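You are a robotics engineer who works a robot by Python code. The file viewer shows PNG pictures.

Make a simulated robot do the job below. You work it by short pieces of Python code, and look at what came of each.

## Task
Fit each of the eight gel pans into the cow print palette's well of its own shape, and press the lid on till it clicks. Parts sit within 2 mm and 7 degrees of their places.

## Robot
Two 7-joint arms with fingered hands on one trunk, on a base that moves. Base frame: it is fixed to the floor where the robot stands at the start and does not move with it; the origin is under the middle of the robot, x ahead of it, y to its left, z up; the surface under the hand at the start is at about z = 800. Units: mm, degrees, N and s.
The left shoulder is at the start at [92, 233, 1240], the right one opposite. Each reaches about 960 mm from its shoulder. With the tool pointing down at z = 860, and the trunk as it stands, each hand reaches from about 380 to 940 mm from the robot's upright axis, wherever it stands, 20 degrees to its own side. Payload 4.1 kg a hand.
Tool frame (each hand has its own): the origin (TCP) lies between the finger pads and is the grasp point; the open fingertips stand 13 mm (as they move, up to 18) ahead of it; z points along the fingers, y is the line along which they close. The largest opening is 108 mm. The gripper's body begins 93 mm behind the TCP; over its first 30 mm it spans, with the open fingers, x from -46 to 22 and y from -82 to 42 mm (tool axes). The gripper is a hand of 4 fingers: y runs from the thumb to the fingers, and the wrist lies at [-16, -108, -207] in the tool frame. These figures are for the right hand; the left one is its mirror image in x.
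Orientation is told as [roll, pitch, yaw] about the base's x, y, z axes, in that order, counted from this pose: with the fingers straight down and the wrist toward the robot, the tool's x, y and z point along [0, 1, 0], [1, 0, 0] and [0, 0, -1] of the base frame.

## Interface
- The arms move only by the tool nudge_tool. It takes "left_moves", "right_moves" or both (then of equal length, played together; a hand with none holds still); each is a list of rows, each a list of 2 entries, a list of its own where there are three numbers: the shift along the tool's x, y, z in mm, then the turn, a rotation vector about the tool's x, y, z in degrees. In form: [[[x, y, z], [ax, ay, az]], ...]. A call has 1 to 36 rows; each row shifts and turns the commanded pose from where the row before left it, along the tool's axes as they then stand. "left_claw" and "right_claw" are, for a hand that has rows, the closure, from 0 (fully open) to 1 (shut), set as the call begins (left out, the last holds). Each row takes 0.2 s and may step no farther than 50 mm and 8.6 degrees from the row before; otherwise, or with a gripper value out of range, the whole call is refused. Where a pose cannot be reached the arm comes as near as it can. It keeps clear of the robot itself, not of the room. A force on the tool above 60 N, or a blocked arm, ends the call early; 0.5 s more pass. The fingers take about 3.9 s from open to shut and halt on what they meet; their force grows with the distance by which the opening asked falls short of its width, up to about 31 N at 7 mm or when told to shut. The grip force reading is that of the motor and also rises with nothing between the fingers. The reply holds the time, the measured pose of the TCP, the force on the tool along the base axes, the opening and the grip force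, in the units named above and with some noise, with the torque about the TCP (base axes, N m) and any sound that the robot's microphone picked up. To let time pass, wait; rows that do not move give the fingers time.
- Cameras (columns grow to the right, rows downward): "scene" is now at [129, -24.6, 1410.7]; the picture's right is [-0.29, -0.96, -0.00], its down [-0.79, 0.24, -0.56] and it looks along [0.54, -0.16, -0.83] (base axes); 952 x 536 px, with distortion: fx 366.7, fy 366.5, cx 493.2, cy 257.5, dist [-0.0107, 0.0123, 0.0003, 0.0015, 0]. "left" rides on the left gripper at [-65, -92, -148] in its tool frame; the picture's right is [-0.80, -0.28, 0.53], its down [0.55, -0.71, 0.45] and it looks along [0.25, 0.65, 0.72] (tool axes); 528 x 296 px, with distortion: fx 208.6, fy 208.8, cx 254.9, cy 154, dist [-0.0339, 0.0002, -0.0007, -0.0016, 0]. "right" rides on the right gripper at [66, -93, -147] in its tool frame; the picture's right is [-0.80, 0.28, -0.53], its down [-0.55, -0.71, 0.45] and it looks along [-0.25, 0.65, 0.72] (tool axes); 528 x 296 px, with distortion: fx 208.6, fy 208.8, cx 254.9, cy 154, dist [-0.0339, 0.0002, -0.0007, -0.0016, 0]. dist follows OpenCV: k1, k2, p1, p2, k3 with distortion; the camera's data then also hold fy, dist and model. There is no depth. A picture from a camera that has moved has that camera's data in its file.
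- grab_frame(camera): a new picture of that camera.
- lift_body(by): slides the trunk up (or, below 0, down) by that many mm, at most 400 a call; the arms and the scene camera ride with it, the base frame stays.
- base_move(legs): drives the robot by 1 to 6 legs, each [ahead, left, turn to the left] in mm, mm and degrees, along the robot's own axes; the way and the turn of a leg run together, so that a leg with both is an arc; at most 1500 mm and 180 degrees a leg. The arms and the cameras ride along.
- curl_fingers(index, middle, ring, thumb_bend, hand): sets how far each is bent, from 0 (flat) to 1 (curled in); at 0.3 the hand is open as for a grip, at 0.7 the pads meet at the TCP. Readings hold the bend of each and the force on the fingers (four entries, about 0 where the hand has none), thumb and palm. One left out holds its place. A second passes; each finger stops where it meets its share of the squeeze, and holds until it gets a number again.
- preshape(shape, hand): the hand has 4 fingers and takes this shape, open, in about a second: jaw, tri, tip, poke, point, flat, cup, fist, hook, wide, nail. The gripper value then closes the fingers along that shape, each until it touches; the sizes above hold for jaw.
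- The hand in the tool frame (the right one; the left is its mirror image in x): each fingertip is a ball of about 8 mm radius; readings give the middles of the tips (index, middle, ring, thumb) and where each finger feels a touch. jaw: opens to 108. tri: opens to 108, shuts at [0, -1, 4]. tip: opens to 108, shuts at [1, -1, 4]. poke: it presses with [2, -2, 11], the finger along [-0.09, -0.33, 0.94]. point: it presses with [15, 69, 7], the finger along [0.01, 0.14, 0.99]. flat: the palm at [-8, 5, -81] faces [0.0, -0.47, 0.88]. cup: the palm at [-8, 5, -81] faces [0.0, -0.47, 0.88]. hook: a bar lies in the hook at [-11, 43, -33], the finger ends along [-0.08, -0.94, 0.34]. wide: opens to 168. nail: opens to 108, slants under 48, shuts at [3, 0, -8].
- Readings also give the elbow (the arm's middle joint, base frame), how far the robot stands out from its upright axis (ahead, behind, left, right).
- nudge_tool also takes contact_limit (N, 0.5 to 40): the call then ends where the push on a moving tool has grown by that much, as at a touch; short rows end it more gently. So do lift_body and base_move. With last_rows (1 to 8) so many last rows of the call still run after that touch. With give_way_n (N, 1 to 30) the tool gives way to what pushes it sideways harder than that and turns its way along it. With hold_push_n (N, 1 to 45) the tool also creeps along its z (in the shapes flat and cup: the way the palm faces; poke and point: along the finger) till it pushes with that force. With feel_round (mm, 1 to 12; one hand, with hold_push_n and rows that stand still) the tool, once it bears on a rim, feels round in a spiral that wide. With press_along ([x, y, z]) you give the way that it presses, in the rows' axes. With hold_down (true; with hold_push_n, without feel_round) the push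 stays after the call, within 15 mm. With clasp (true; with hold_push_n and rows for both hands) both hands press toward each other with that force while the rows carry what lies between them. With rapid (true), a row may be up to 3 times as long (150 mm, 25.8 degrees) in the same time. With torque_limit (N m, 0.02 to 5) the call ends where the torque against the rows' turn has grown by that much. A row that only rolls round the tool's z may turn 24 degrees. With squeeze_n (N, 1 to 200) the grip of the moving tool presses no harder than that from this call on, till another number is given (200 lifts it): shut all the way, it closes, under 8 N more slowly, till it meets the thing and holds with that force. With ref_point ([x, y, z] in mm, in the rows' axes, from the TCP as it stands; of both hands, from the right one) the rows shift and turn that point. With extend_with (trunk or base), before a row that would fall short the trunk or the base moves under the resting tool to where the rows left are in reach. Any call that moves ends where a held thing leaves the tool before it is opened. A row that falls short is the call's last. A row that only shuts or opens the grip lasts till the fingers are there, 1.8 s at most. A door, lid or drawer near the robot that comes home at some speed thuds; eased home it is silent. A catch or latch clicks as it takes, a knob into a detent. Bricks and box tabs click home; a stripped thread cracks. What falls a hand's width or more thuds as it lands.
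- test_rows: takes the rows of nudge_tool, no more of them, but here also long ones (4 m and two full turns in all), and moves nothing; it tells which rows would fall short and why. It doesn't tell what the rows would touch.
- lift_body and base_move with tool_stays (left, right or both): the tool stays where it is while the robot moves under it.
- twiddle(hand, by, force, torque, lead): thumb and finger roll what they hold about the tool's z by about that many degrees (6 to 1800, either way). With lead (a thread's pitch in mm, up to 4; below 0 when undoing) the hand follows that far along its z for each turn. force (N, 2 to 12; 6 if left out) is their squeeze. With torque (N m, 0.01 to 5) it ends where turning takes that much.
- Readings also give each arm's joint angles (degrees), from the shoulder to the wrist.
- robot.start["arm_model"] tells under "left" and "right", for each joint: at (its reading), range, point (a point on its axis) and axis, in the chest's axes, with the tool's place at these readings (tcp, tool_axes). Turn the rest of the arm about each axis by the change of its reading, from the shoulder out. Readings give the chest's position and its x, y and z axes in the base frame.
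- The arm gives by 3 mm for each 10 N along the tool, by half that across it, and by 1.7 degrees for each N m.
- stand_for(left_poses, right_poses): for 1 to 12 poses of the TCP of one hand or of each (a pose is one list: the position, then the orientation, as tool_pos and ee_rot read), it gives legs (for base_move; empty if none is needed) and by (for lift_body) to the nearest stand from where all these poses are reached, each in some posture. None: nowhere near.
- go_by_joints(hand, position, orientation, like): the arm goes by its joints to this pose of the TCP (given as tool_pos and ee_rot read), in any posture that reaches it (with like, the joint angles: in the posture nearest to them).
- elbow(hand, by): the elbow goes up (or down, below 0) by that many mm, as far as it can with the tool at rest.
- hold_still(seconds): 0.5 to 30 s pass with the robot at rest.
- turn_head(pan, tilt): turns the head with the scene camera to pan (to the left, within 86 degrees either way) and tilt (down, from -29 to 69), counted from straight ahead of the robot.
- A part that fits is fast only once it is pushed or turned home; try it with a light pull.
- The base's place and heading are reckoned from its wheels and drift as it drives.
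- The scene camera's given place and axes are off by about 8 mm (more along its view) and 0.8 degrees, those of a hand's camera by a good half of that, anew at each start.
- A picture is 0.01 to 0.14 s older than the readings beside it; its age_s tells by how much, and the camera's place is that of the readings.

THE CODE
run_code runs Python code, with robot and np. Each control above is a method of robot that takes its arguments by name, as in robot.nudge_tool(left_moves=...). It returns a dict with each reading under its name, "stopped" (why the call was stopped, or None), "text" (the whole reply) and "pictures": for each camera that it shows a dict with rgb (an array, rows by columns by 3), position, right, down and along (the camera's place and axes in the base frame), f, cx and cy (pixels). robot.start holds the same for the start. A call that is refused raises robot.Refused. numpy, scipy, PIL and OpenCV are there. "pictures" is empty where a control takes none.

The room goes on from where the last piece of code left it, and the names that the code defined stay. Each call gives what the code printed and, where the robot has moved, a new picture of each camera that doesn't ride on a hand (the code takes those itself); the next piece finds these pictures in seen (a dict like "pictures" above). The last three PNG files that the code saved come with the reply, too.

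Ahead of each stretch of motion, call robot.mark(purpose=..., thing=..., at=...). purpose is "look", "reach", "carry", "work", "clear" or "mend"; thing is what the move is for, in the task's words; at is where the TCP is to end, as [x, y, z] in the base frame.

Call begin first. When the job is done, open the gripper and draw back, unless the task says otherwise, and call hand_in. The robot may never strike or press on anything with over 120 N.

Request:
begin()

```text
The code runs in /workdir/runs/start0.
time_s: 0.0
left_tool_pos: [562.2, -6.8, 1020.4]
left_ee_rot: [0.2, -0.1, 0.0]
left_wrist_force: [0.7, 0.0, 0.8]
left_moment: [0.0, 0.03, -0.01]
left_gripper_width: 107.8
left_grasp_force: 0.1
left_shape: jaw
left_bend: [0.3, 0.3, 0.3, 0.3]
left_finger forces: [0.0, 0.0, 0.0, 0.0, 0.0, 0.0]
left_fingertips: [[-8.4, 61.0, 3.6], [9.9, 62.4, 4.3], [27.3, 62.4, -0.3], [7.5, -61.5, 2.4]]
left_joint angles: [85.7, 38.2, -69.7, 109.4, -124.1, 90.3, -92.6]
left_elbow: [459.0, 341.2, 1257.1]
right_tool_pos: [496.2, -473.6, 1108.9]
right_ee_rot: [0.2, 0.1, 0.0]
right_wrist_force: [0.4, -0.1, -0.2]
right_moment: [0.01, 0.01, 0.03]
right_gripper_width: 107.8
right_grasp_force: 0.2
right_shape: jaw
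right_bend: [0.3, 0.3, 0.3, 0.3]
right_finger forces: [0.0, 0.1, 0.0, 0.0, 0.0, 0.0]
right_fingertips: [[8.7, 60.6, 4.5], [-9.8, 61.6, 4.2], [-28.4, 61.3, 0.2], [-7.3, -60.4, 1.9]]
right_joint angles: [-5.0, 146.5, -31.3, 128.6, 41.2, 0.6, 93.2]
right_elbow: [114.0, -469.2, 1531.0]
trunk travel left (down, up): [-727.0, 213.0]
robot x, y, heading: [2.7, -1.1, 0.1]
stands out: [644.0, 289.0, 400.0, 558.0]
chest position: [3.8, -2.6, 1220.3]
chest axes: [[1.0, 0.0, -0.0035], [0.0, 1.0, 0.0014], [0.0035, -0.0014, 1.0]]
head pan, tilt: [-17.0, 55.5]
at 0 s; pictures: scene
```

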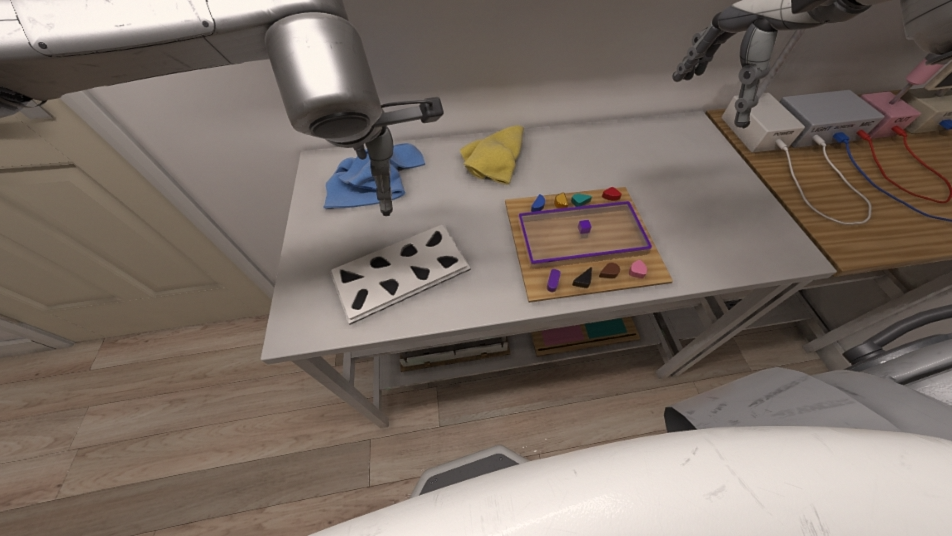

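```python
import cv2, json
from PIL import Image
print(robot.start.keys())
for k,v in robot.start.items():
    if k not in('pictures','text'): print(k,v)
p=robot.start['pictures']['scene']
print({k:v for k,v in p.items() if k!='rgb'})
def save(rgb,name,box=None,s=1):
    a=rgb
    if box: a=a[box[1]:box[3],box[0]:box[2]]
    a=cv2.resize(a,None,fx=s,fy=s,interpolation=cv2.INTER_CUBIC)
    Image.fromarray(a).save(name)
save(p['rgb'],'a.png',(310,160,700,340),4)
L=robot.grab_frame(camera='left');R=robot.grab_frame(camera='right')
print(L.keys()); print(L['text'])
print({k:v for k,v in L['pictures']['left'].items() if k!='rgb'})
save(L['pictures']['left']['rgb'],'l.png',None,3)
save(R['pictures']['right']['rgb'],'r.png',None,3)
```

```text
dict_keys(['stopped', 'text', 'time_s', 'left_tool_pos', 'left_ee_rot', 'left_wrist_force', 'left_moment', 'left_gripper_width', 'left_grasp_force', 'left_shape', 'left_bend', 'left_finger forces', 'left_fingertips', 'left_joint angles', 'left_elbow', 'right_tool_pos', 'right_ee_rot', 'right_wrist_force', 'right_moment', 'right_gripper_width', 'right_grasp_force', 'right_shape', 'right_bend', 'right_finger forces', 'right_fingertips', 'right_joint angles', 'right_elbow', 'trunk travel left (down, up)', 'robot x, y, heading', 'stands out', 'chest position', 'chest axes', 'head pan, tilt', 'pictures', 'arm_model'])
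stopped None
time_s 0.0
left_tool_pos [562.2, -6.8, 1020.4]
left_ee_rot [0.2, -0.1, 0.0]
left_wrist_force [0.7, 0.0, 0.8]
left_moment [0.0, 0.03, -0.01]
left_gripper_width 107.8
left_grasp_force 0.1
left_shape jaw
left_bend [0.3, 0.3, 0.3, 0.3]
left_finger forces [0.0, 0.0, 0.0, 0.0, 0.0, 0.0]
left_fingertips [[-8.4, 61.0, 3.6], [9.9, 62.4, 4.3], [27.3, 62.4, -0.3], [7.5, -61.5, 2.4]]
left_joint angles [85.7, 38.2, -69.7, 109.4, -124.1, 90.3, -92.6]
left_elbow [459.0, 341.2, 1257.1]
right_tool_pos [496.2, -473.6, 1108.9]
right_ee_rot [0.2, 0.1, 0.0]
right_wrist_force [0.4, -0.1, -0.2]
right_moment [0.01, 0.01, 0.03]
right_gripper_width 107.8
right_grasp_force 0.2
right_shape jaw
right_bend [0.3, 0.3, 0.3, 0.3]
right_finger forces [0.0, 0.1, 0.0, 0.0, 0.0, 0.0]
right_fingertips [[8.7, 60.6, 4.5], [-9.8, 61.6, 4.2], [-28.4, 61.3, 0.2], [-7.3, -60.4, 1.9]]
right_joint angles [-5.0, 146.5, -31.3, 128.6, 41.2, 0.6, 93.2]
right_elbow [114.0, -469.2, 1531.0]
trunk travel left (down, up) [-727.0, 213.0]
robot x, y, heading [2.7, -1.1, 0.1]
stands out [644.0, 289.0, 400.0, 558.0]
chest position [3.8, -2.6, 1220.3]
chest axes [[1.0, 0.0, -0.0035], [0.0, 1.0, 0.0014], [0.0035, -0.0014, 1.0]]
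head pan, tilt [-17.0, 55.5]
arm_model {'left': {'at': [85.69, 38.22, -69.73, 109.36, -124.12, 90.29, -92.56], 'range': [[-66.0, 170.0], [-23.0, 147.0], [-147.0, 147.0], [2.0, 144.0], [-164.0, 164.0], [-115.0, 115.0], [-172.0, 172.0]], 'point': [[65.8, 167.3, 0.3], [87.4, 235.0, 19.5], [194.3, 276.8, 24.3], [455.1, 344.9, 37.1], [490.0, 240.5, 42.3], [445.6, 13.2, 10.2], [478.9, 13.1, -33.5]], 'axis': [[0.001, -0.9557, -0.2942], [0.0718, -0.2934, 0.9533], [-0.9306, -0.3637, -0.0418], [0.057, -0.031, -0.9979], [-0.0326, 0.9989, -0.0329], [0.7941, 0.0459, 0.606], [-0.6067, 0.0013, 0.7949]], 'slides': [False, False, False, False, False, False, False], 'tcp': [555.1, -3.3, -196.0], 'tool_axes': [[-0.0002, 1.0, -0.0018], [1.0, 0.0003, 0.0061], [0.0061, -0.0018, -1.0]]}, 'right': {'at': [-5.0, 146.51, -31.26, 128.56, 41.16, 0.61, 93.17], 'range': [[-66.0, 170.0], [-23.0, 147.0], [-147.0, 147.0], [2.0, 144.0], [-164.0, 164.0], [-115.0, 115.0], [-172.0, 172.0]], 'point': [[65.8, -164.0, 0.8], [63.9, -237.5, 0.9], [69.9, -300.9, 96.6], [109.7, -463.0, 308.6], [191.2, -486.8, 238.3], [379.2, -485.8, 99.3], [412.5, -485.8, 55.6]], 'axis': [[-0.001, -0.9549, 0.2968], [-0.9965, 0.0259, 0.0797], [0.0523, -0.5514, 0.8326], [0.573, 0.6994, 0.4272], [0.6069, -0.0119, -0.7947], [0.7939, 0.0563, 0.6055], [0.6065, -0.0013, -0.7951]], 'slides': [False, False, False, False, False, False, False], 'tcp': [488.6, -469.9, -107.0], 'tool_axes': [[-0.0001, 1.0, -0.0017], [1.0, 0.0001, 0.0059], [0.0059, -0.0017, -1.0]]}}
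{'position': array([ 129. ,  -24.6, 1410.7]), 'right': array([-2.921e-01, -9.564e-01, -3.000e-04]), 'down': array([-0.7903,  0.2415, -0.5632]), 'along': array([ 0.5387, -0.1642, -0.8263]), 'f': 366.7, 'cx': 493.2, 'cy': 257.5, 'fy': 366.5, 'dist': array([-0.0107,  0.0123,  0.0003,  0.0015,  0.    ]), 'model': 'radial', 'age_s': 0.029}
dict_keys(['stopped', 'text', 'taken', 'pictures'])
taken
{'position': array([ 470.7,  -71.2, 1167.9]), 'right': array([-0.2821, -0.7969, -0.5343]), 'down': array([-0.7061,  0.5494, -0.4467]), 'along': array([ 0.6496,  0.2512, -0.7176]), 'f': 208.6, 'cx': 254.9, 'cy': 154.0, 'fy': 208.8, 'dist': array([-0.0339,  0.0002, -0.0007, -0.0016,  0.    ]), 'model': 'radial', 'age_s': 0.03}
at 0 s; pictures: a.png, l.png, r.png
```

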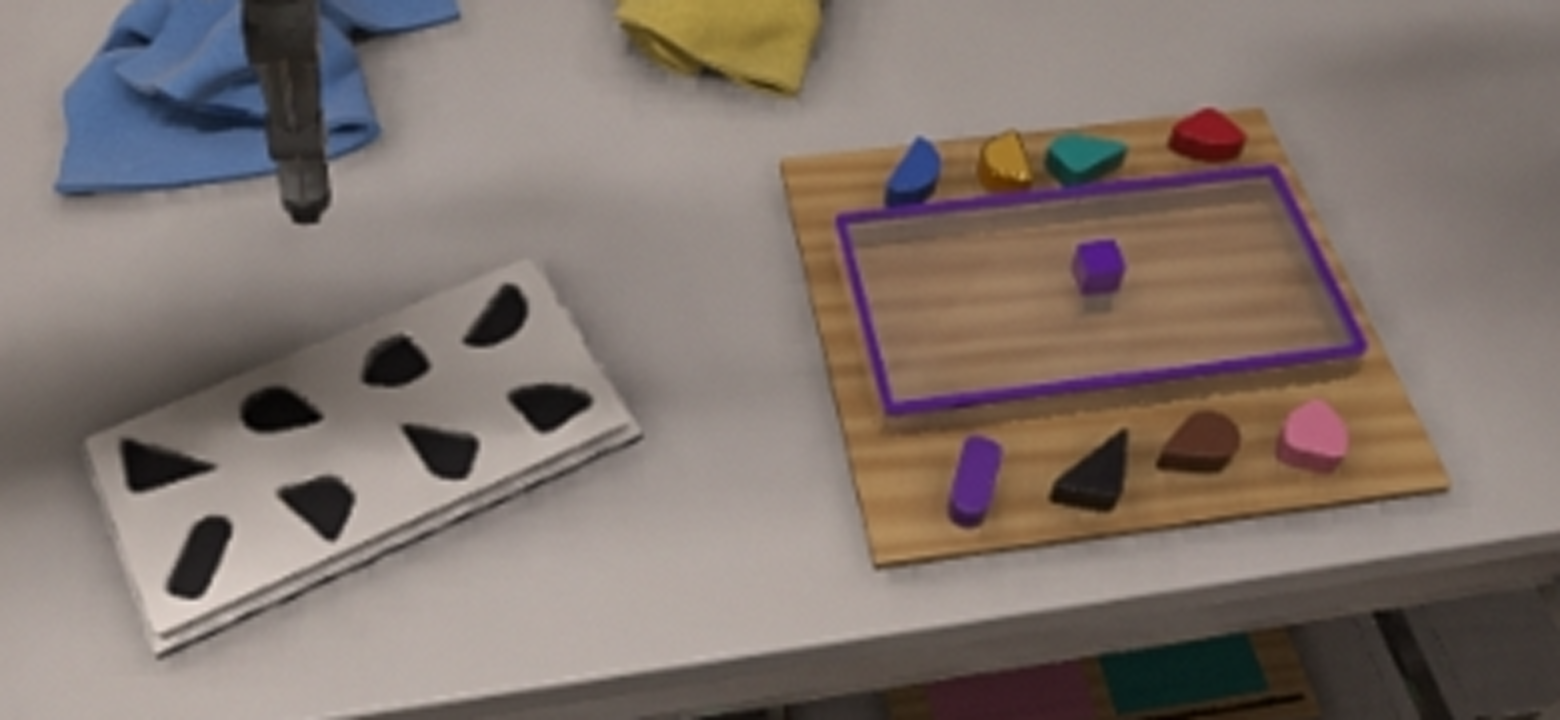

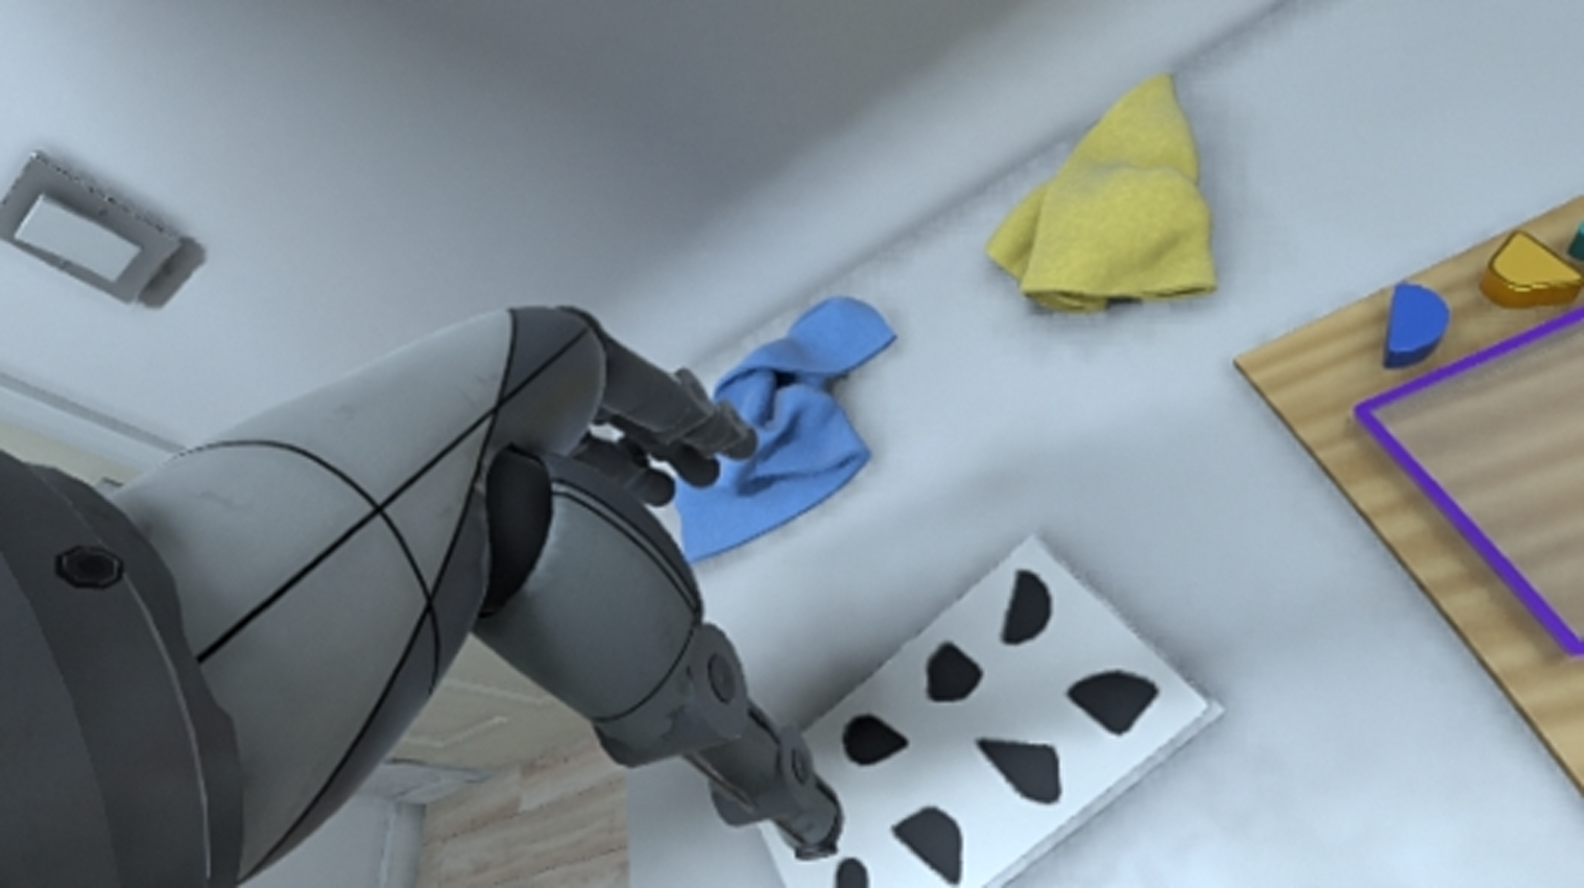

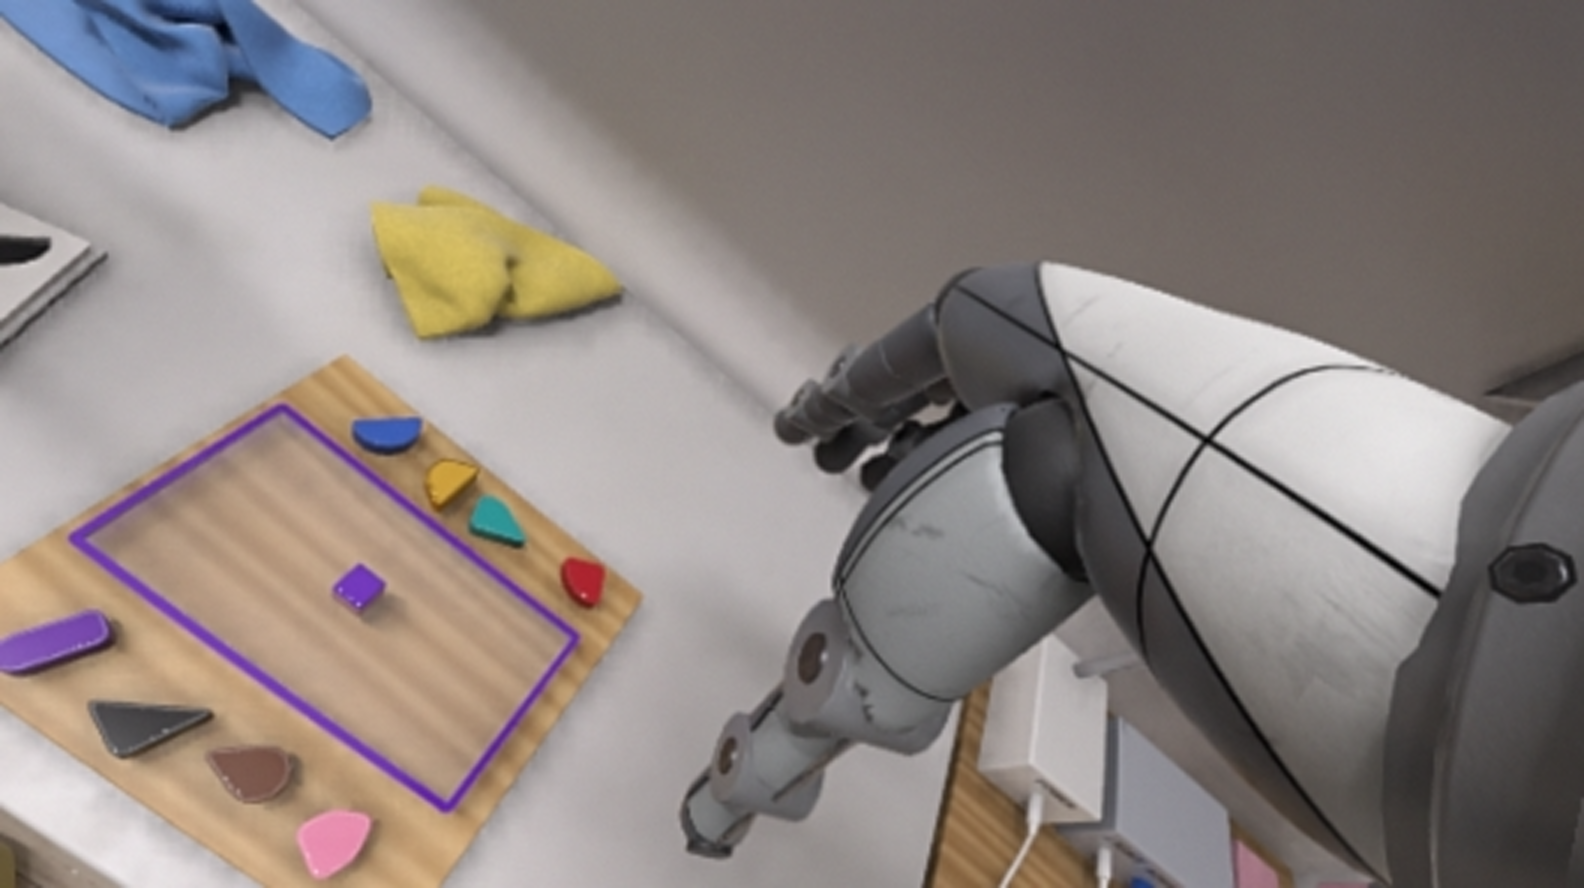

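```python
import time, pickle
from scipy.spatial.transform import Rotation as Rot
from scipy.optimize import least_squares
def grab(cam,n=6):
    ps=[robot.grab_frame(camera=cam)['pictures'][cam] for _ in range(n)]
    p=dict(ps[0]); p['f32']=np.mean([q['rgb'].astype(np.float32) for q in ps],0)
    p['rgb']=np.clip(p['f32']+.5,0,255).astype(np.uint8)
    for k in('position','right','down','along'): p[k]=np.mean([q[k] for q in ps],0)
    p['sd']=np.std([q['position'] for q in ps],0)
    p['cam']=cam
    return p
def Rcam(p):
    M=np.array([p['right'],p['down'],p['along']]).T
    u,_,vt=np.linalg.svd(M); return u@vt
def proj(p,X):
    X=np.asarray(X,float); c=(X-p['position'])@Rcam(p)
    x=c[...,0]/c[...,2]; y=c[...,1]/c[...,2]
    k1,k2,p1,p2,k3=p['dist']; r2=x*x+y*y; d=1+k1*r2+k2*r2*r2+k3*r2**3
    xd=x*d+2*p1*x*y+p2*(r2+2*x*x); yd=y*d+p1*(r2+2*y*y)+2*p2*x*y
    return np.stack([p['f']*xd+p['cx'],p['fy']*yd+p['cy']],-1)
def ray(p,uv):
    uv=np.asarray(uv,float)
    xd=(uv[...,0]-p['cx'])/p['f']; yd=(uv[...,1]-p['cy'])/p['fy']
    k1,k2,p1,p2,k3=p['dist']; x=xd.copy();y=yd.copy()
    for _ in range(20):
        r2=x*x+y*y; d=1+k1*r2+k2*r2*r2
        x,y=(xd-2*p1*x*y-p2*(r2+2*x*x))/d,(yd-p1*(r2+2*y*y)-2*p2*x*y)/d
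    v=np.stack([x,y,np.ones_like(x)],-1)@Rcam(p).T
    return v/np.linalg.norm(v,axis=-1,keepdims=True)
def onz(p,uv,z):
    v=ray(p,uv); t=(z-p['position'][2])/v[...,2]
    return p['position']+v*t[...,None]
def ortho(p,x0,x1,y0,y1,z,s=3,grid=0):
    # picture: up = +x, right = -y
    xs=x1-np.arange(int((x1-x0)*s))/s; ys=y1-np.arange(int((y1-y0)*s))/s
    Y,X=np.meshgrid(ys,xs); P=np.stack([X,Y,np.full_like(X,z)],-1)
    uv=proj(p,P).astype(np.float32)
    im=cv2.remap(p['rgb'],uv[...,0],uv[...,1],cv2.INTER_CUBIC)
    if grid:
        for x in range(int(np.ceil(x0/grid)*grid),int(x1),grid):
            r=int((x1-x)*s); cv2.line(im,(0,r),(12,r),(255,0,0),1); cv2.putText(im,str(x),(14,r+4),0,0.4,(255,0,0),1)
        for y in range(int(np.ceil(y0/grid)*grid),int(y1),grid):
            c=int((y1-y)*s); cv2.line(im,(c,0),(c,12),(255,0,0),1); cv2.putText(im,str(y),(c-14,24),0,0.4,(255,0,0),1)
    return im
S0=grab('scene',12);L0=grab('left',12);R0=grab('right',12)
print(S0['sd'],L0['sd'],R0['sd'])
print(S0['position'],L0['position'],R0['position'])
save(ortho(S0,340,700,-480,180,812,2.4,20),'a.png')
save(ortho(L0,340,700,-480,180,812,2.4,20),'l.png')
save(ortho(R0,340,700,-480,180,812,2.4,20),'r.png')
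```

```text
[0.00000000e+00 3.55271368e-15 4.54747351e-13] [1.13686838e-13 1.42108547e-14 2.27373675e-13] [5.68434189e-14 1.13686838e-13 2.27373675e-13]
[ 129.   -24.6 1410.7] [ 470.7  -71.2 1167.9] [ 402.9 -406.3 1256.2]
at 0 s; pictures: a.png, l.png, r.png
```

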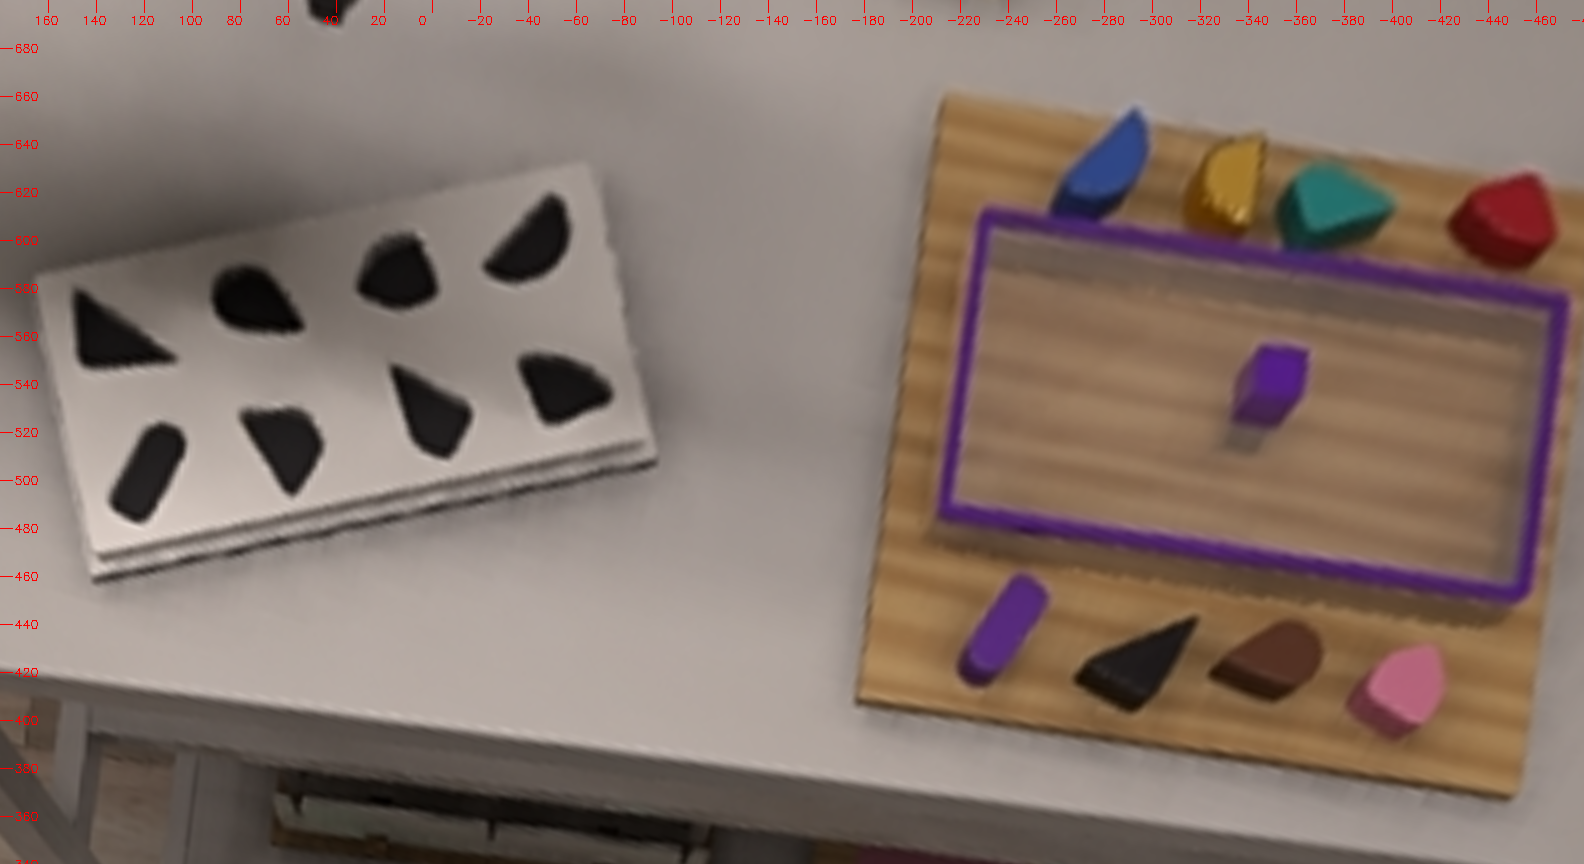

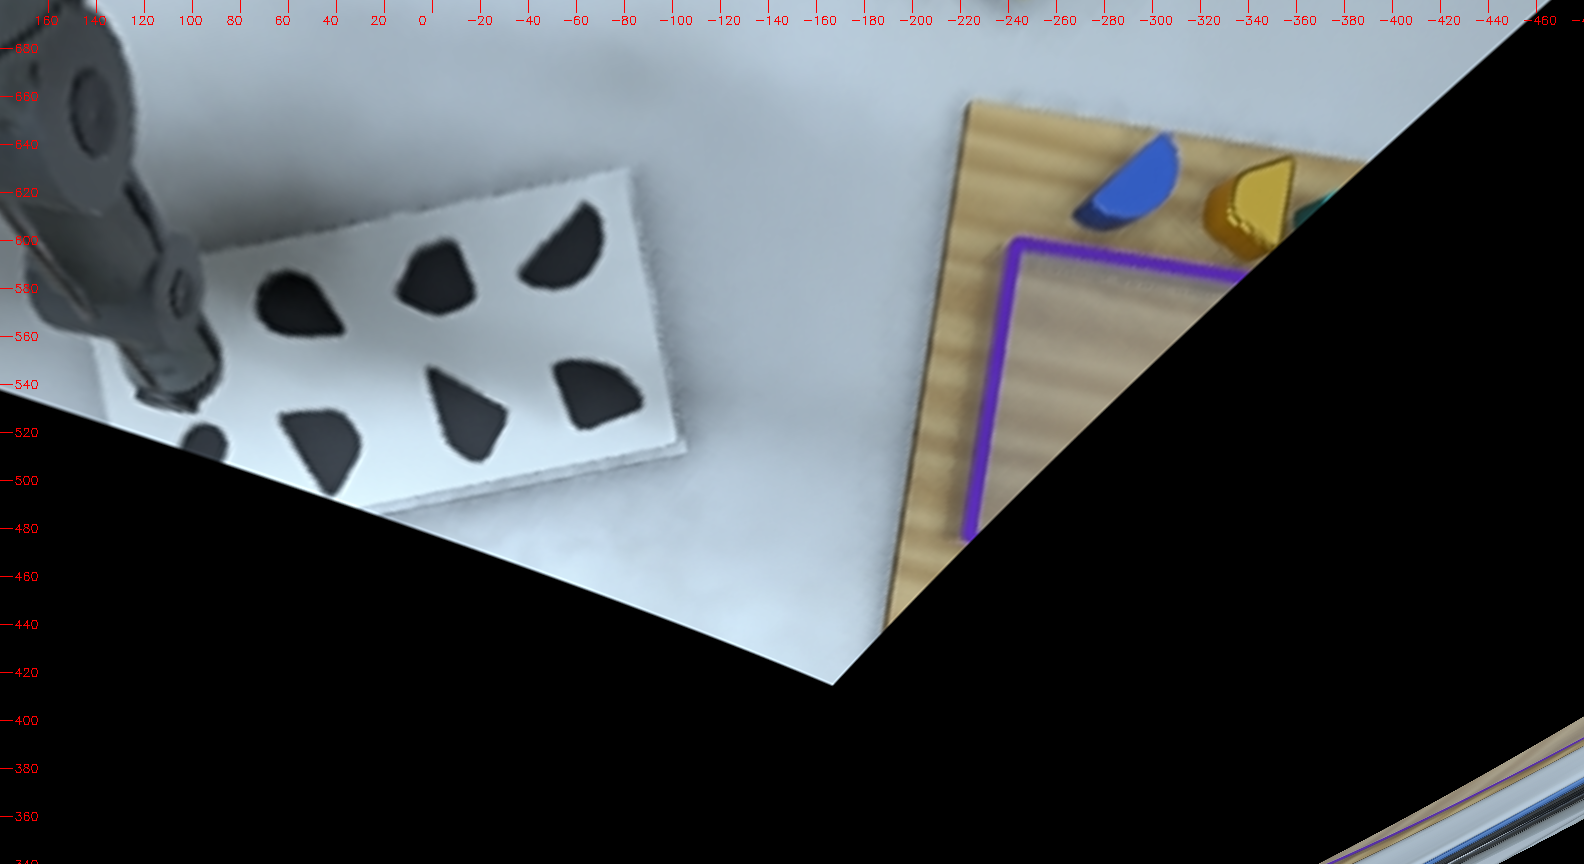

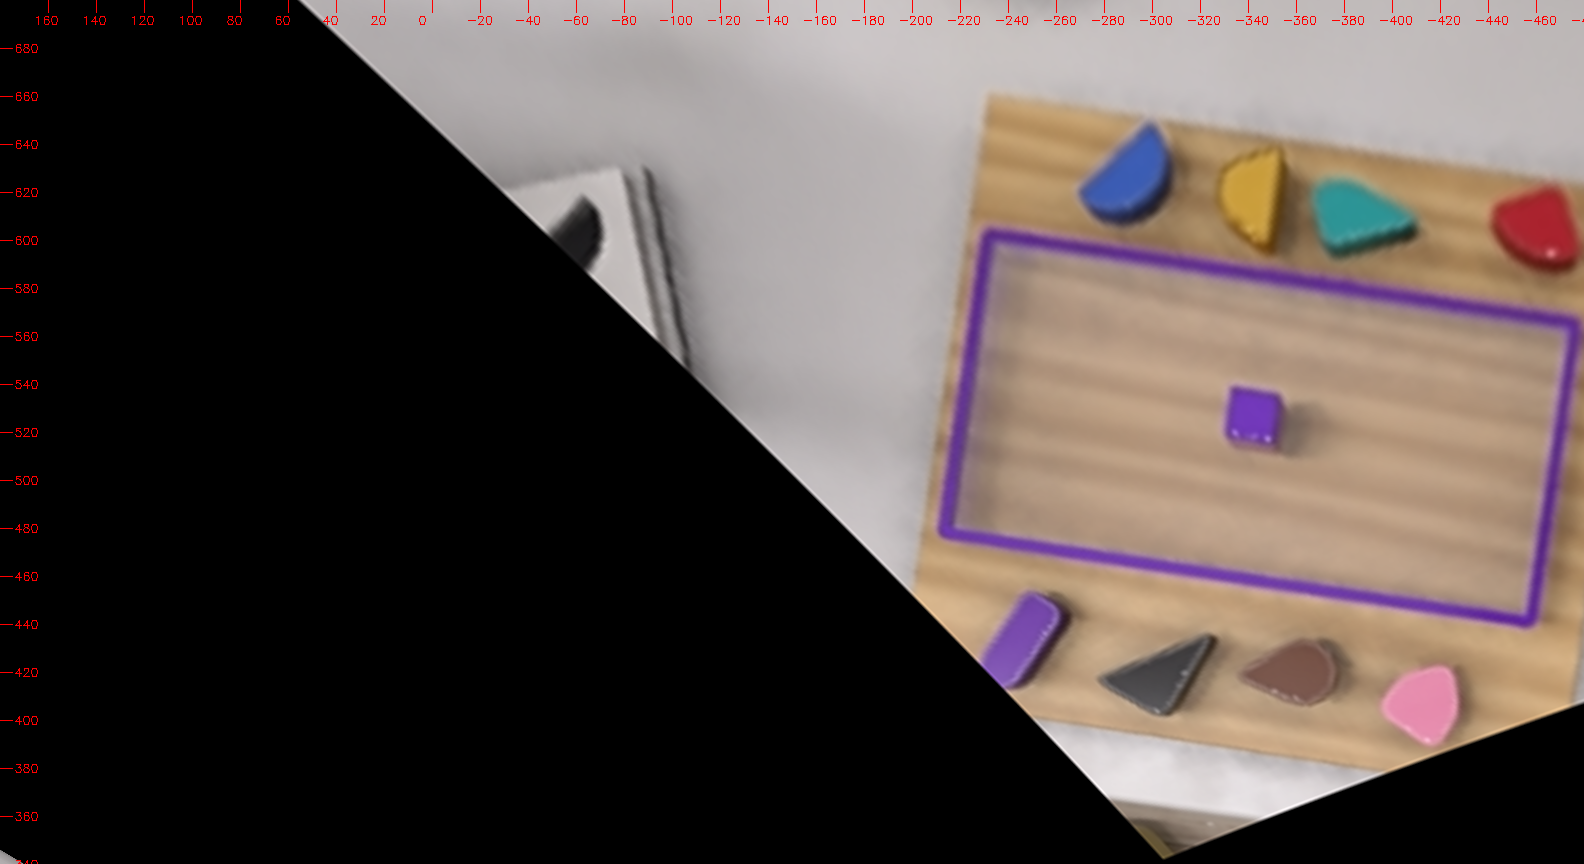

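```python
RT0=np.array([[0,1,0],[1,0,0],[0,0,-1.]])
def Rof(rpy): return Rot.from_euler('xyz',rpy,degrees=True).as_matrix()@RT0
def rpyof(R): return Rot.from_matrix(R@RT0.T).as_euler('xyz',degrees=True)
def rows_from(p,R,poses):
    rows=[]
    for q,Q in poses:
        rows.append([list(map(float,R.T@(np.asarray(q)-p))),list(map(float,np.degrees(Rot.from_matrix(R.T@Q).as_rotvec())))])
        p,R=np.asarray(q,float),Q
    return rows
st=robot.start
p0=np.array(st['right_tool_pos']);Rr0=Rof(st['right_ee_rot'])
for pos in ([420,-300,830],[610,-400,830],[560,110,830],[560,-60,830]):
  for sg in (1,-1):
    poses=[(np.array(pos)+[0,0,0],Rof([0,0,0]))]+[(pos,Rof([0,0,sg*a])) for a in range(15,200,15)]
    r=robot.test_rows(right_moves=rows_from(p0,Rr0,poses))
    print(pos,sg,r['text'][:900]); print()
print(r.keys())
```

```text
[420, -300, 830] 1 every row is in reach
right fingertips at the last pose, as now bent (base frame): [[363.0, -324.0, 826.0], [357.0, -306.0, 826.0], [352.0, -288.0, 830.0], [476.0, -277.0, 828.0]]

[420, -300, 830] -1 right hand would fall short: row 7, 8, 9, 10, 11, 12, 13, 14 (row 7: joint 6, 7 at its end (1 is at the shoulder); short by 1.0 mm and 12.0 degrees; another posture of the arm reaches the last pose; with extend_with the robot looks for a place from which the rows are in reach)
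right fingertips at the last pose, as now bent (base frame): [[358.0, -292.0, 826.0], [362.0, -274.0, 826.0], [367.0, -256.0, 830.0], [480.0, -308.0, 828.0]]

[610, -400, 830] 1 every row is in reach
right fingertips at the last pose, as now bent (base frame): [[553.0, -424.0, 827.0], [547.0, -406.0, 827.0], [542.0, -388.0, 831.0], [666.0, -377.0, 829.0]]

[610, -400, 830] -1 right hand would fall short: row 10, 11, 12, 13, 14 (row 10: joint 6, 7 at its end (1 is at the shoulder); short by 1.0 mm and 8.0 degrees; another posture of the arm reaches the last pose; with extend_with the robot looks for a place from which the rows are in reach)
right fingertips at the last pose, as now bent (base frame): [[548.0, -392.0, 827.0], [552.0, -374.0, 827.0], [557.0, -356.0, 831.0], [670.0, -408.0, 829.0]]

[560, 110, 830] 1 right hand would fall short: row 1, 2, 3, 4, 5, 6, 7, 8, 9, 10, 11, 12, 13, 14 (row 1: the arm would meet the other arm; short by 105.0 mm and 0.0 degrees; the last pose is in reach with the trunk moved by -250.0 mm; with extend_with the robot looks for a place from which the rows are in reach)
right fingertips at the last pose, as now bent (base frame): [[503.0, 86.0, 825.0], [497.0, 104.0, 825.0], [492.0, 122.0, 829.0], [616.0, 133.0, 827.0]]

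[560, 110, 830] -1 right hand would fall short: row 1, 2, 7, 8, 9, 10, 11, 12, 13, 14 (row 1: the arm would meet the other arm; short by 105.0 mm and 0.0 degrees; the last pose is in reach with the trunk moved by -100.0 mm; with extend_with the robot looks for a place from which the rows are in reach)
right fingertips at the last pose, as now bent (base frame): [[498.0, 118.0, 825.0], [502.0, 136.0, 825.0], [507.0, 154.0, 829.0], [620.0, 102.0, 827.0]]

[560, -60, 830] 1 right hand would fall short: row 13, 14 (row 13: the arm would meet the other arm; short by 0.0 mm and 7.0 degrees; the last pose is in reach with the trunk moved by -150.0 mm; with extend_with the robot looks for a place from which the rows are in reach)
right fingertips at the last pose, as now bent (base frame): [[503.0, -84.0, 826.0], [497.0, -66.0, 826.0], [492.0, -48.0, 829.0], [616.0, -37.0, 828.0]]

[560, -60, 830] -1 right hand would fall short: row 3, 4, 5, 6, 7, 8, 9, 10, 11, 12, 13, 14 (row 3: the arm would meet the other arm; short by 1.0 mm and 8.0 degrees; another posture of the arm reaches the last pose; with extend_with the robot looks for a place from which the rows are in reach)
right fingertips at the last pose, as now bent (base frame): [[498.0, -52.0, 825.0], [502.0, -34.0, 825.0], [507.0, -16.0, 829.0], [620.0, -68.0, 828.0]]

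dict_keys(['stopped', 'text', 'right hand would fall short', 'right fingertips at the last pose, as now bent (base frame)', 'pictures'])
at 0 s; pictures: scene
```

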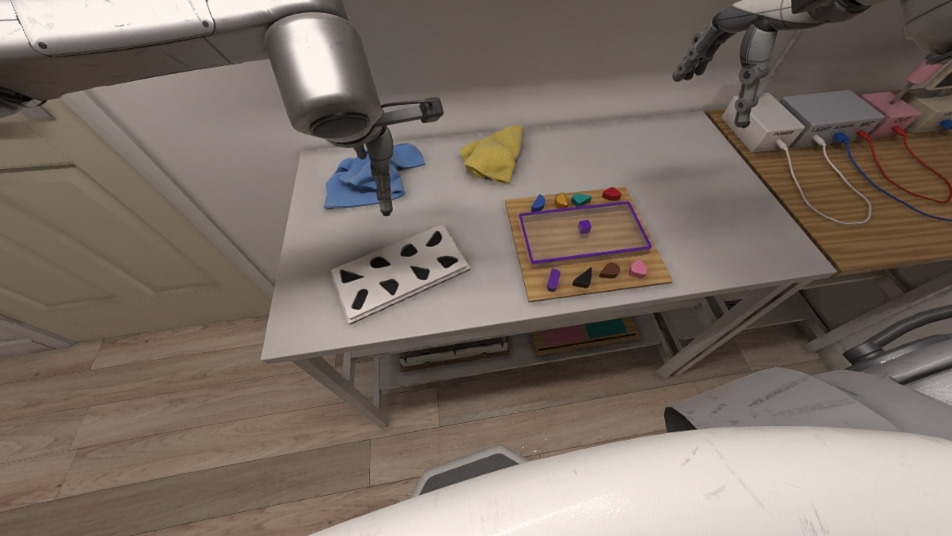

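```python
def o2uv(p,c,r,x1=700,y1=180,s=2.4,z=812): return proj(p,[x1-r/s,y1-c/s,z])
cams={'S':S0,'L':L0,'R':R0}
obs={'boardFL':dict(S=(945,92),L=(972,100),R=(988,93)),
'palFR':dict(S=(587,162),L=(628,168),R=(620,167)),'palNR':dict(S=(645,438),L=(677,441)),
'palbaseNR':dict(S=(657,457),L=(687,452)),
'lidFL':dict(S=(984,205),L=(1013,236),R=(984,227)),'lidNR':dict(S=(1531,594),R=(1535,626)),'lidNL':dict(S=(941,514),R=(938,535)),'lidFR':dict(S=(1571,293),R=(1580,318)),
'knob':dict(S=(1282,368),R=(1252,413)),'bluetip':dict(S=(1137,107),L=(1168,133),R=(1151,122)),
'blacktip':dict(S=(1198,616),R=(1214,636)),'goldtip':dict(S=(1265,133),L=(1294,156),R=(1280,146)),
'tealtip':dict(S=(1394,205),R=(1416,225)),'pinktip':dict(S=(1438,645),R=(1450,667)),
'w4':dict(S=(553,194),L=(586,202),R=(583,196)),'w7':dict(S=(392,365),L=(428,367)),'w6':dict(S=(292,494),L=(332,497)),'w2':dict(S=(303,329),L=(345,333)),
}
def adj(p,d):
    q=dict(p); M=Rot.from_rotvec(np.radians(d[3:])).as_matrix()@Rcam(p)
    q['position']=p['position']+d[:3]; q['right'],q['down'],q['along']=M.T; return q
names=list(obs)
def res(v):
    cs={k:adj(cams[k],v[6*i:6*i+6]) for i,k in enumerate('SLR')}
    r=list(v[:6]/np.array([5,5,5,.5,.5,.5]))+list(v[6:18]/np.array([2.7,2.7,2.7,.27,.27,.27]*2))
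    for j,n in enumerate(names):
        for k,cr in obs[n].items(): r+=list((proj(cs[k],v[18+3*j:21+3*j])-o2uv(cams[k],*cr))/.4)
    return np.array(r)
v0=np.r_[np.zeros(18),np.ravel([[700-obs[n]['S'][1]/2.4,180-obs[n]['S'][0]/2.4,812] for n in names])]
s=least_squares(res,v0); np.set_printoptions(precision=2,suppress=True,linewidth=160)
print(s.x[:18].reshape(3,6),s.cost)
for j,n in enumerate(names): print(n,s.x[18+3*j:21+3*j])
d0=s.x[:18].reshape(3,6)
pl0=np.array(st['left_tool_pos']);Rl0=Rof(st['left_ee_rot'])
for pos in ([560,115,830],[505,100,830],[540,-65,830]):
  for sg in (1,-1):
    poses=[(p0,Rr0),(np.array(pos)+[0,0,0],Rof([0,0,0]))]+[(pos,Rof([0,0,sg*a])) for a in range(15,230,15)]
    lp=[([540,380,1000],Rof([0,0,-30]))]*len(poses)
    r=robot.test_rows(right_moves=rows_from(p0,Rr0,poses),left_moves=rows_from(pl0,Rl0,lp))
    print(pos,sg,r['text'].split('\n')[0][:300]); print()
save(S0['rgb'],'a.png',(320,215,480,330),9)
save(R0['rgb'],'r.png',(0,110,220,296),6)
```

```text
[[-1.95 -3.64 -1.91 -0.33  0.11 -0.59]
 [-0.21  1.95  3.86  0.02  0.01  0.13]
 [ 0.77 -0.89 -3.3  -0.18  0.04 -0.08]] 14.064322450233723
boardFL [ 667.91 -230.32  797.63]
palFR [633.73 -78.47 804.47]
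palNR [ 517.55 -100.8   803.85]
palbaseNR [ 513.59 -106.02  797.43]
lidFL [ 600.17 -237.57  820.95]
lidNR [ 438.5  -459.91  823.63]
lidNL [ 475.28 -219.19  821.09]
lidFR [ 563.   -478.73  821.7 ]
knob [ 519.34 -348.69  841.19]
bluetip [ 644.93 -304.04  816.  ]
blacktip [ 435.52 -328.71  813.32]
goldtip [ 635.5  -357.04  815.21]
tealtip [ 605.46 -412.12  812.9 ]
pinktip [ 422.08 -426.24  816.28]
w4 [621.09 -62.11 802.95]
w7 [549.08   6.02 803.95]
w6 [493.04  47.19 806.59]
w2 [563.79  42.38 804.17]
[560, 115, 830] 1 left hand would fall short: row 1, 2, 3, 4, 5, 6, 7, 8, 9, 10, 11, 12, 13, 14, 15, 16, 17 (row 1: joint 7 at its end (1 is at the shoulder); short by 40.0 mm and 3.0 degrees; another posture of the arm reaches the last pose; with extend_with the robot looks for a place from which the rows are in rea

[560, 115, 830] -1 left hand would fall short: row 1, 2, 3, 4, 5, 6, 7, 8, 9, 10, 11, 12, 13, 14, 15, 16, 17 (row 1: joint 7 at its end (1 is at the shoulder); short by 40.0 mm and 3.0 degrees; another posture of the arm reaches the last pose; with extend_with the robot looks for a place from which the rows are in rea

[505, 100, 830] 1 left hand would fall short: row 1, 2, 3, 4, 5, 6, 7, 8, 9, 10, 11, 12, 13, 14, 15, 16, 17 (row 1: joint 7 at its end (1 is at the shoulder); short by 40.0 mm and 3.0 degrees; another posture of the arm reaches the last pose; with extend_with the robot looks for a place from which the rows are in rea

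[505, 100, 830] -1 left hand would fall short: row 1, 2, 3, 4, 5, 6, 7, 8, 9, 10, 11, 12, 13, 14, 15, 16, 17 (row 1: joint 7 at its end (1 is at the shoulder); short by 40.0 mm and 3.0 degrees; another posture of the arm reaches the last pose; with extend_with the robot looks for a place from which the rows are in rea

[540, -65, 830] 1 left hand would fall short: row 1, 2, 3, 4, 5, 6, 7, 8, 9, 10, 11, 12, 13, 14, 15, 16, 17 (row 1: joint 7 at its end (1 is at the shoulder); short by 40.0 mm and 3.0 degrees; another posture of the arm reaches the last pose; with extend_with the robot looks for a place from which the rows are in rea

[540, -65, 830] -1 left hand would fall short: row 1, 2, 3, 4, 5, 6, 7, 8, 9, 10, 11, 12, 13, 14, 15, 16, 17 (row 1: joint 7 at its end (1 is at the shoulder); short by 40.0 mm and 3.0 degrees; another posture of the arm reaches the last pose; with extend_with the robot looks for a place from which the rows are in rea
at 0 s; pictures: scene, a.png, r.png
```

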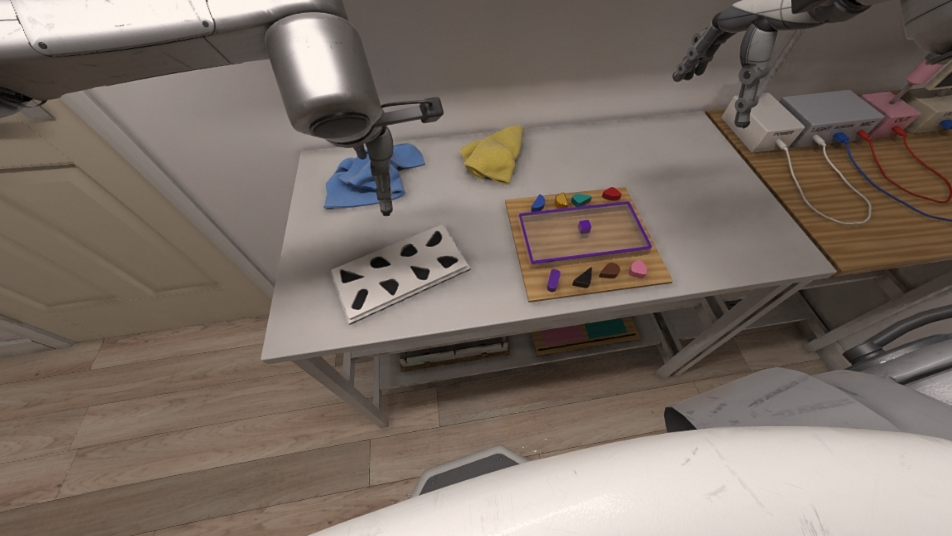

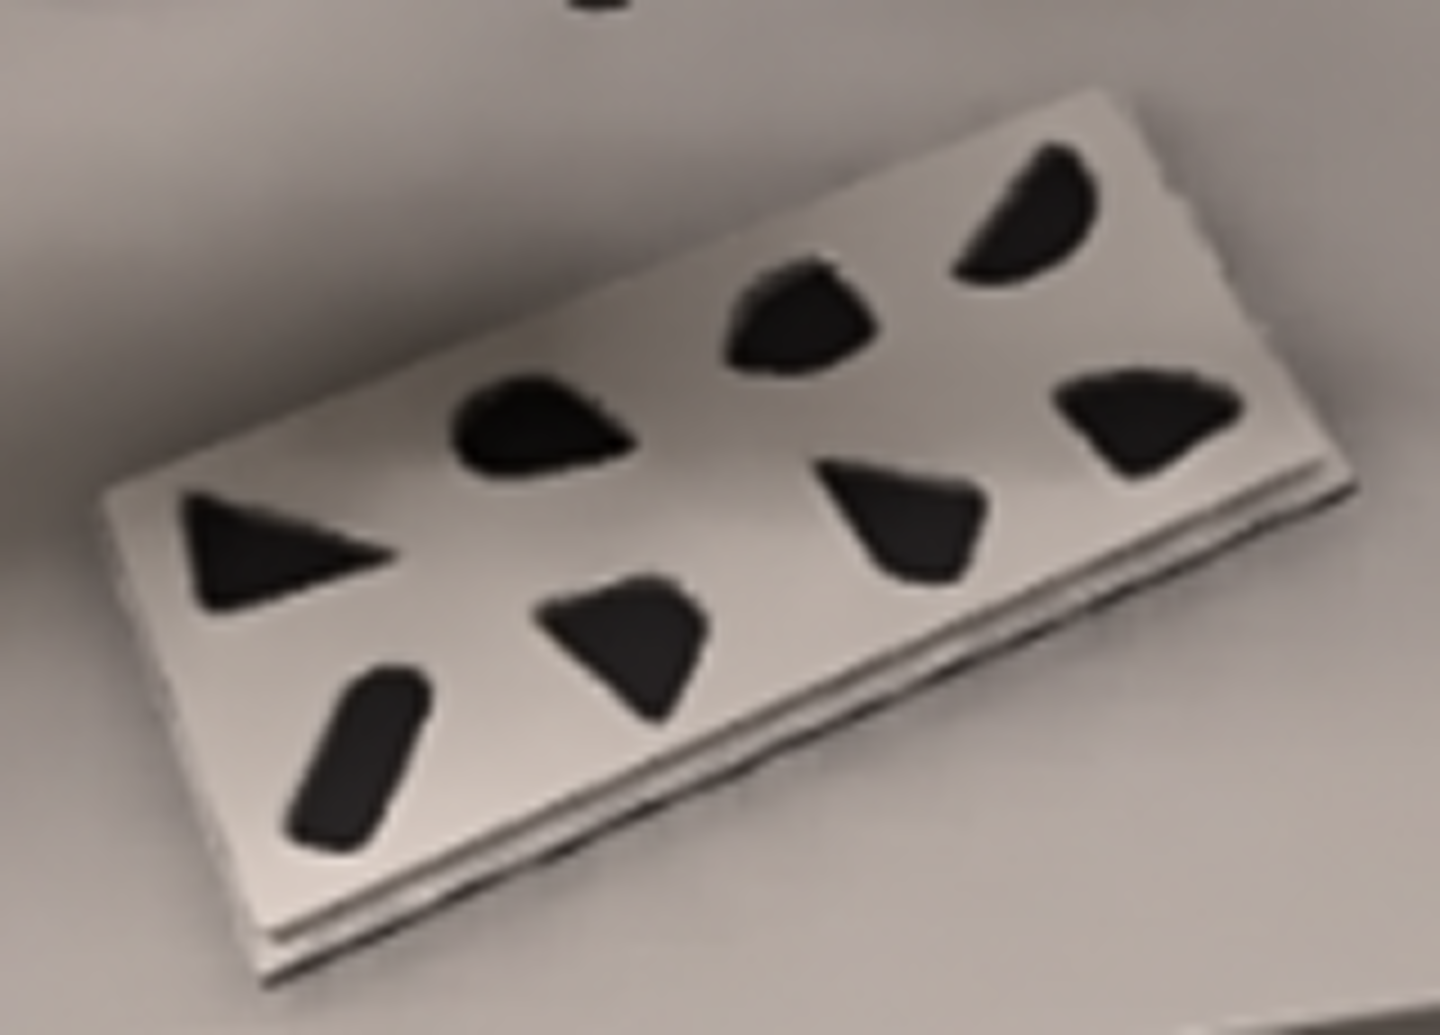

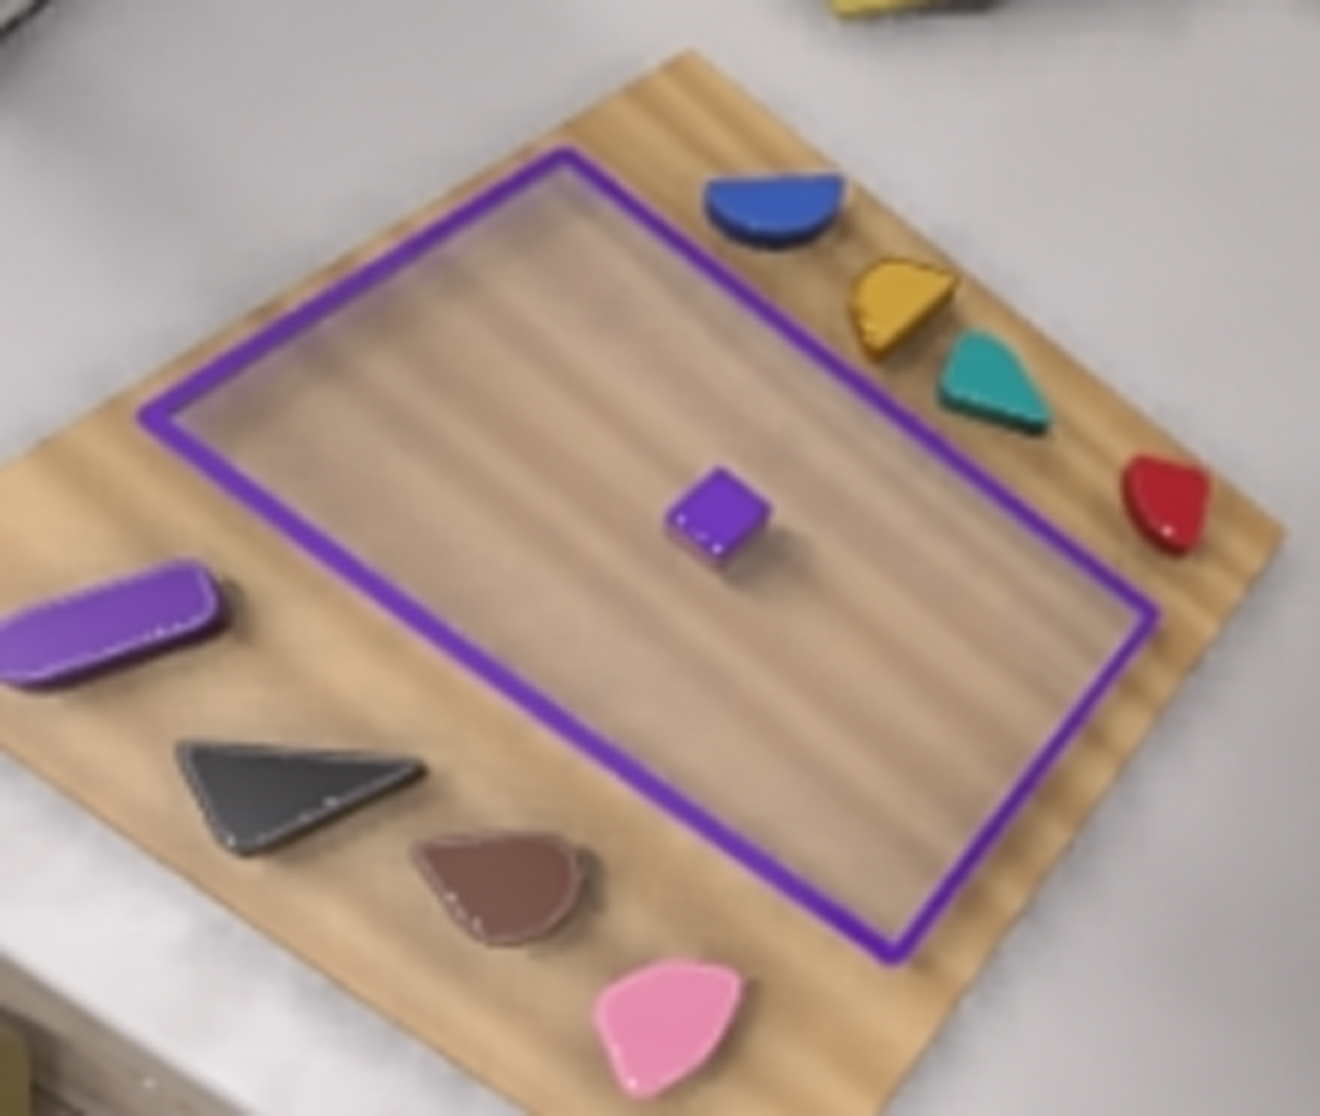

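```python
def lin(pa,ya,pb,yb,n):
    return [(np.array(pa)+(np.array(pb)-np.array(pa))*t,Rof([0,0,ya+(yb-ya)*t])) for t in np.arange(1,n+1)/n]
for pos,y in (([540,380,1020],0),([540,380,1020],-45),([540,380,980],-60),([600,380,980],-60),([600,380,950],-80),([600,380,1020],-30),([560,400,950],-45)):
    r=robot.test_rows(left_moves=rows_from(pl0,Rl0,lin(pl0,0,pos,y,12)))
    print(pos,y,r['text'].split('\n')[0][:200])
```

```text
[540, 380, 1020] 0 every row is in reach
[540, 380, 1020] -45 left hand would fall short: row 10, 11, 12 (row 10: joint 7 at its end (1 is at the shoulder); short by 31.0 mm and 4.0 degrees; another posture of the arm reaches the last pose; with extend_with the 
[540, 380, 980] -60 left hand would fall short: row 8, 9, 10, 11, 12 (row 8: joint 7 at its end (1 is at the shoulder); short by 5.0 mm and 1.0 degrees; another posture of the arm reaches the last pose; with extend_with 
[600, 380, 980] -60 left hand would fall short: row 8, 9, 10, 11, 12 (row 8: joint 7 at its end (1 is at the shoulder); short by 16.0 mm and 2.0 degrees; another posture of the arm reaches the last pose; with extend_with
[600, 380, 950] -80 left hand would fall short: row 7, 8, 9, 10, 11, 12 (row 7: joint 7 at its end (1 is at the shoulder); short by 21.0 mm and 4.0 degrees; another posture of the arm reaches the last pose; with extend_w
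[600, 380, 1020] -30 left hand would fall short: row 11, 12 (row 11: joint 7 at its end (1 is at the shoulder); short by 21.0 mm and 2.0 degrees; another posture of the arm reaches the last pose; with extend_with the robo
[560, 400, 950] -45 left hand would fall short: row 9, 10, 11, 12 (row 9: joint 7 at its end (1 is at the shoulder); short by 8.0 mm and 1.0 degrees; another posture of the arm reaches the last pose; with extend_with the
at 0 s; pictures: scene
```

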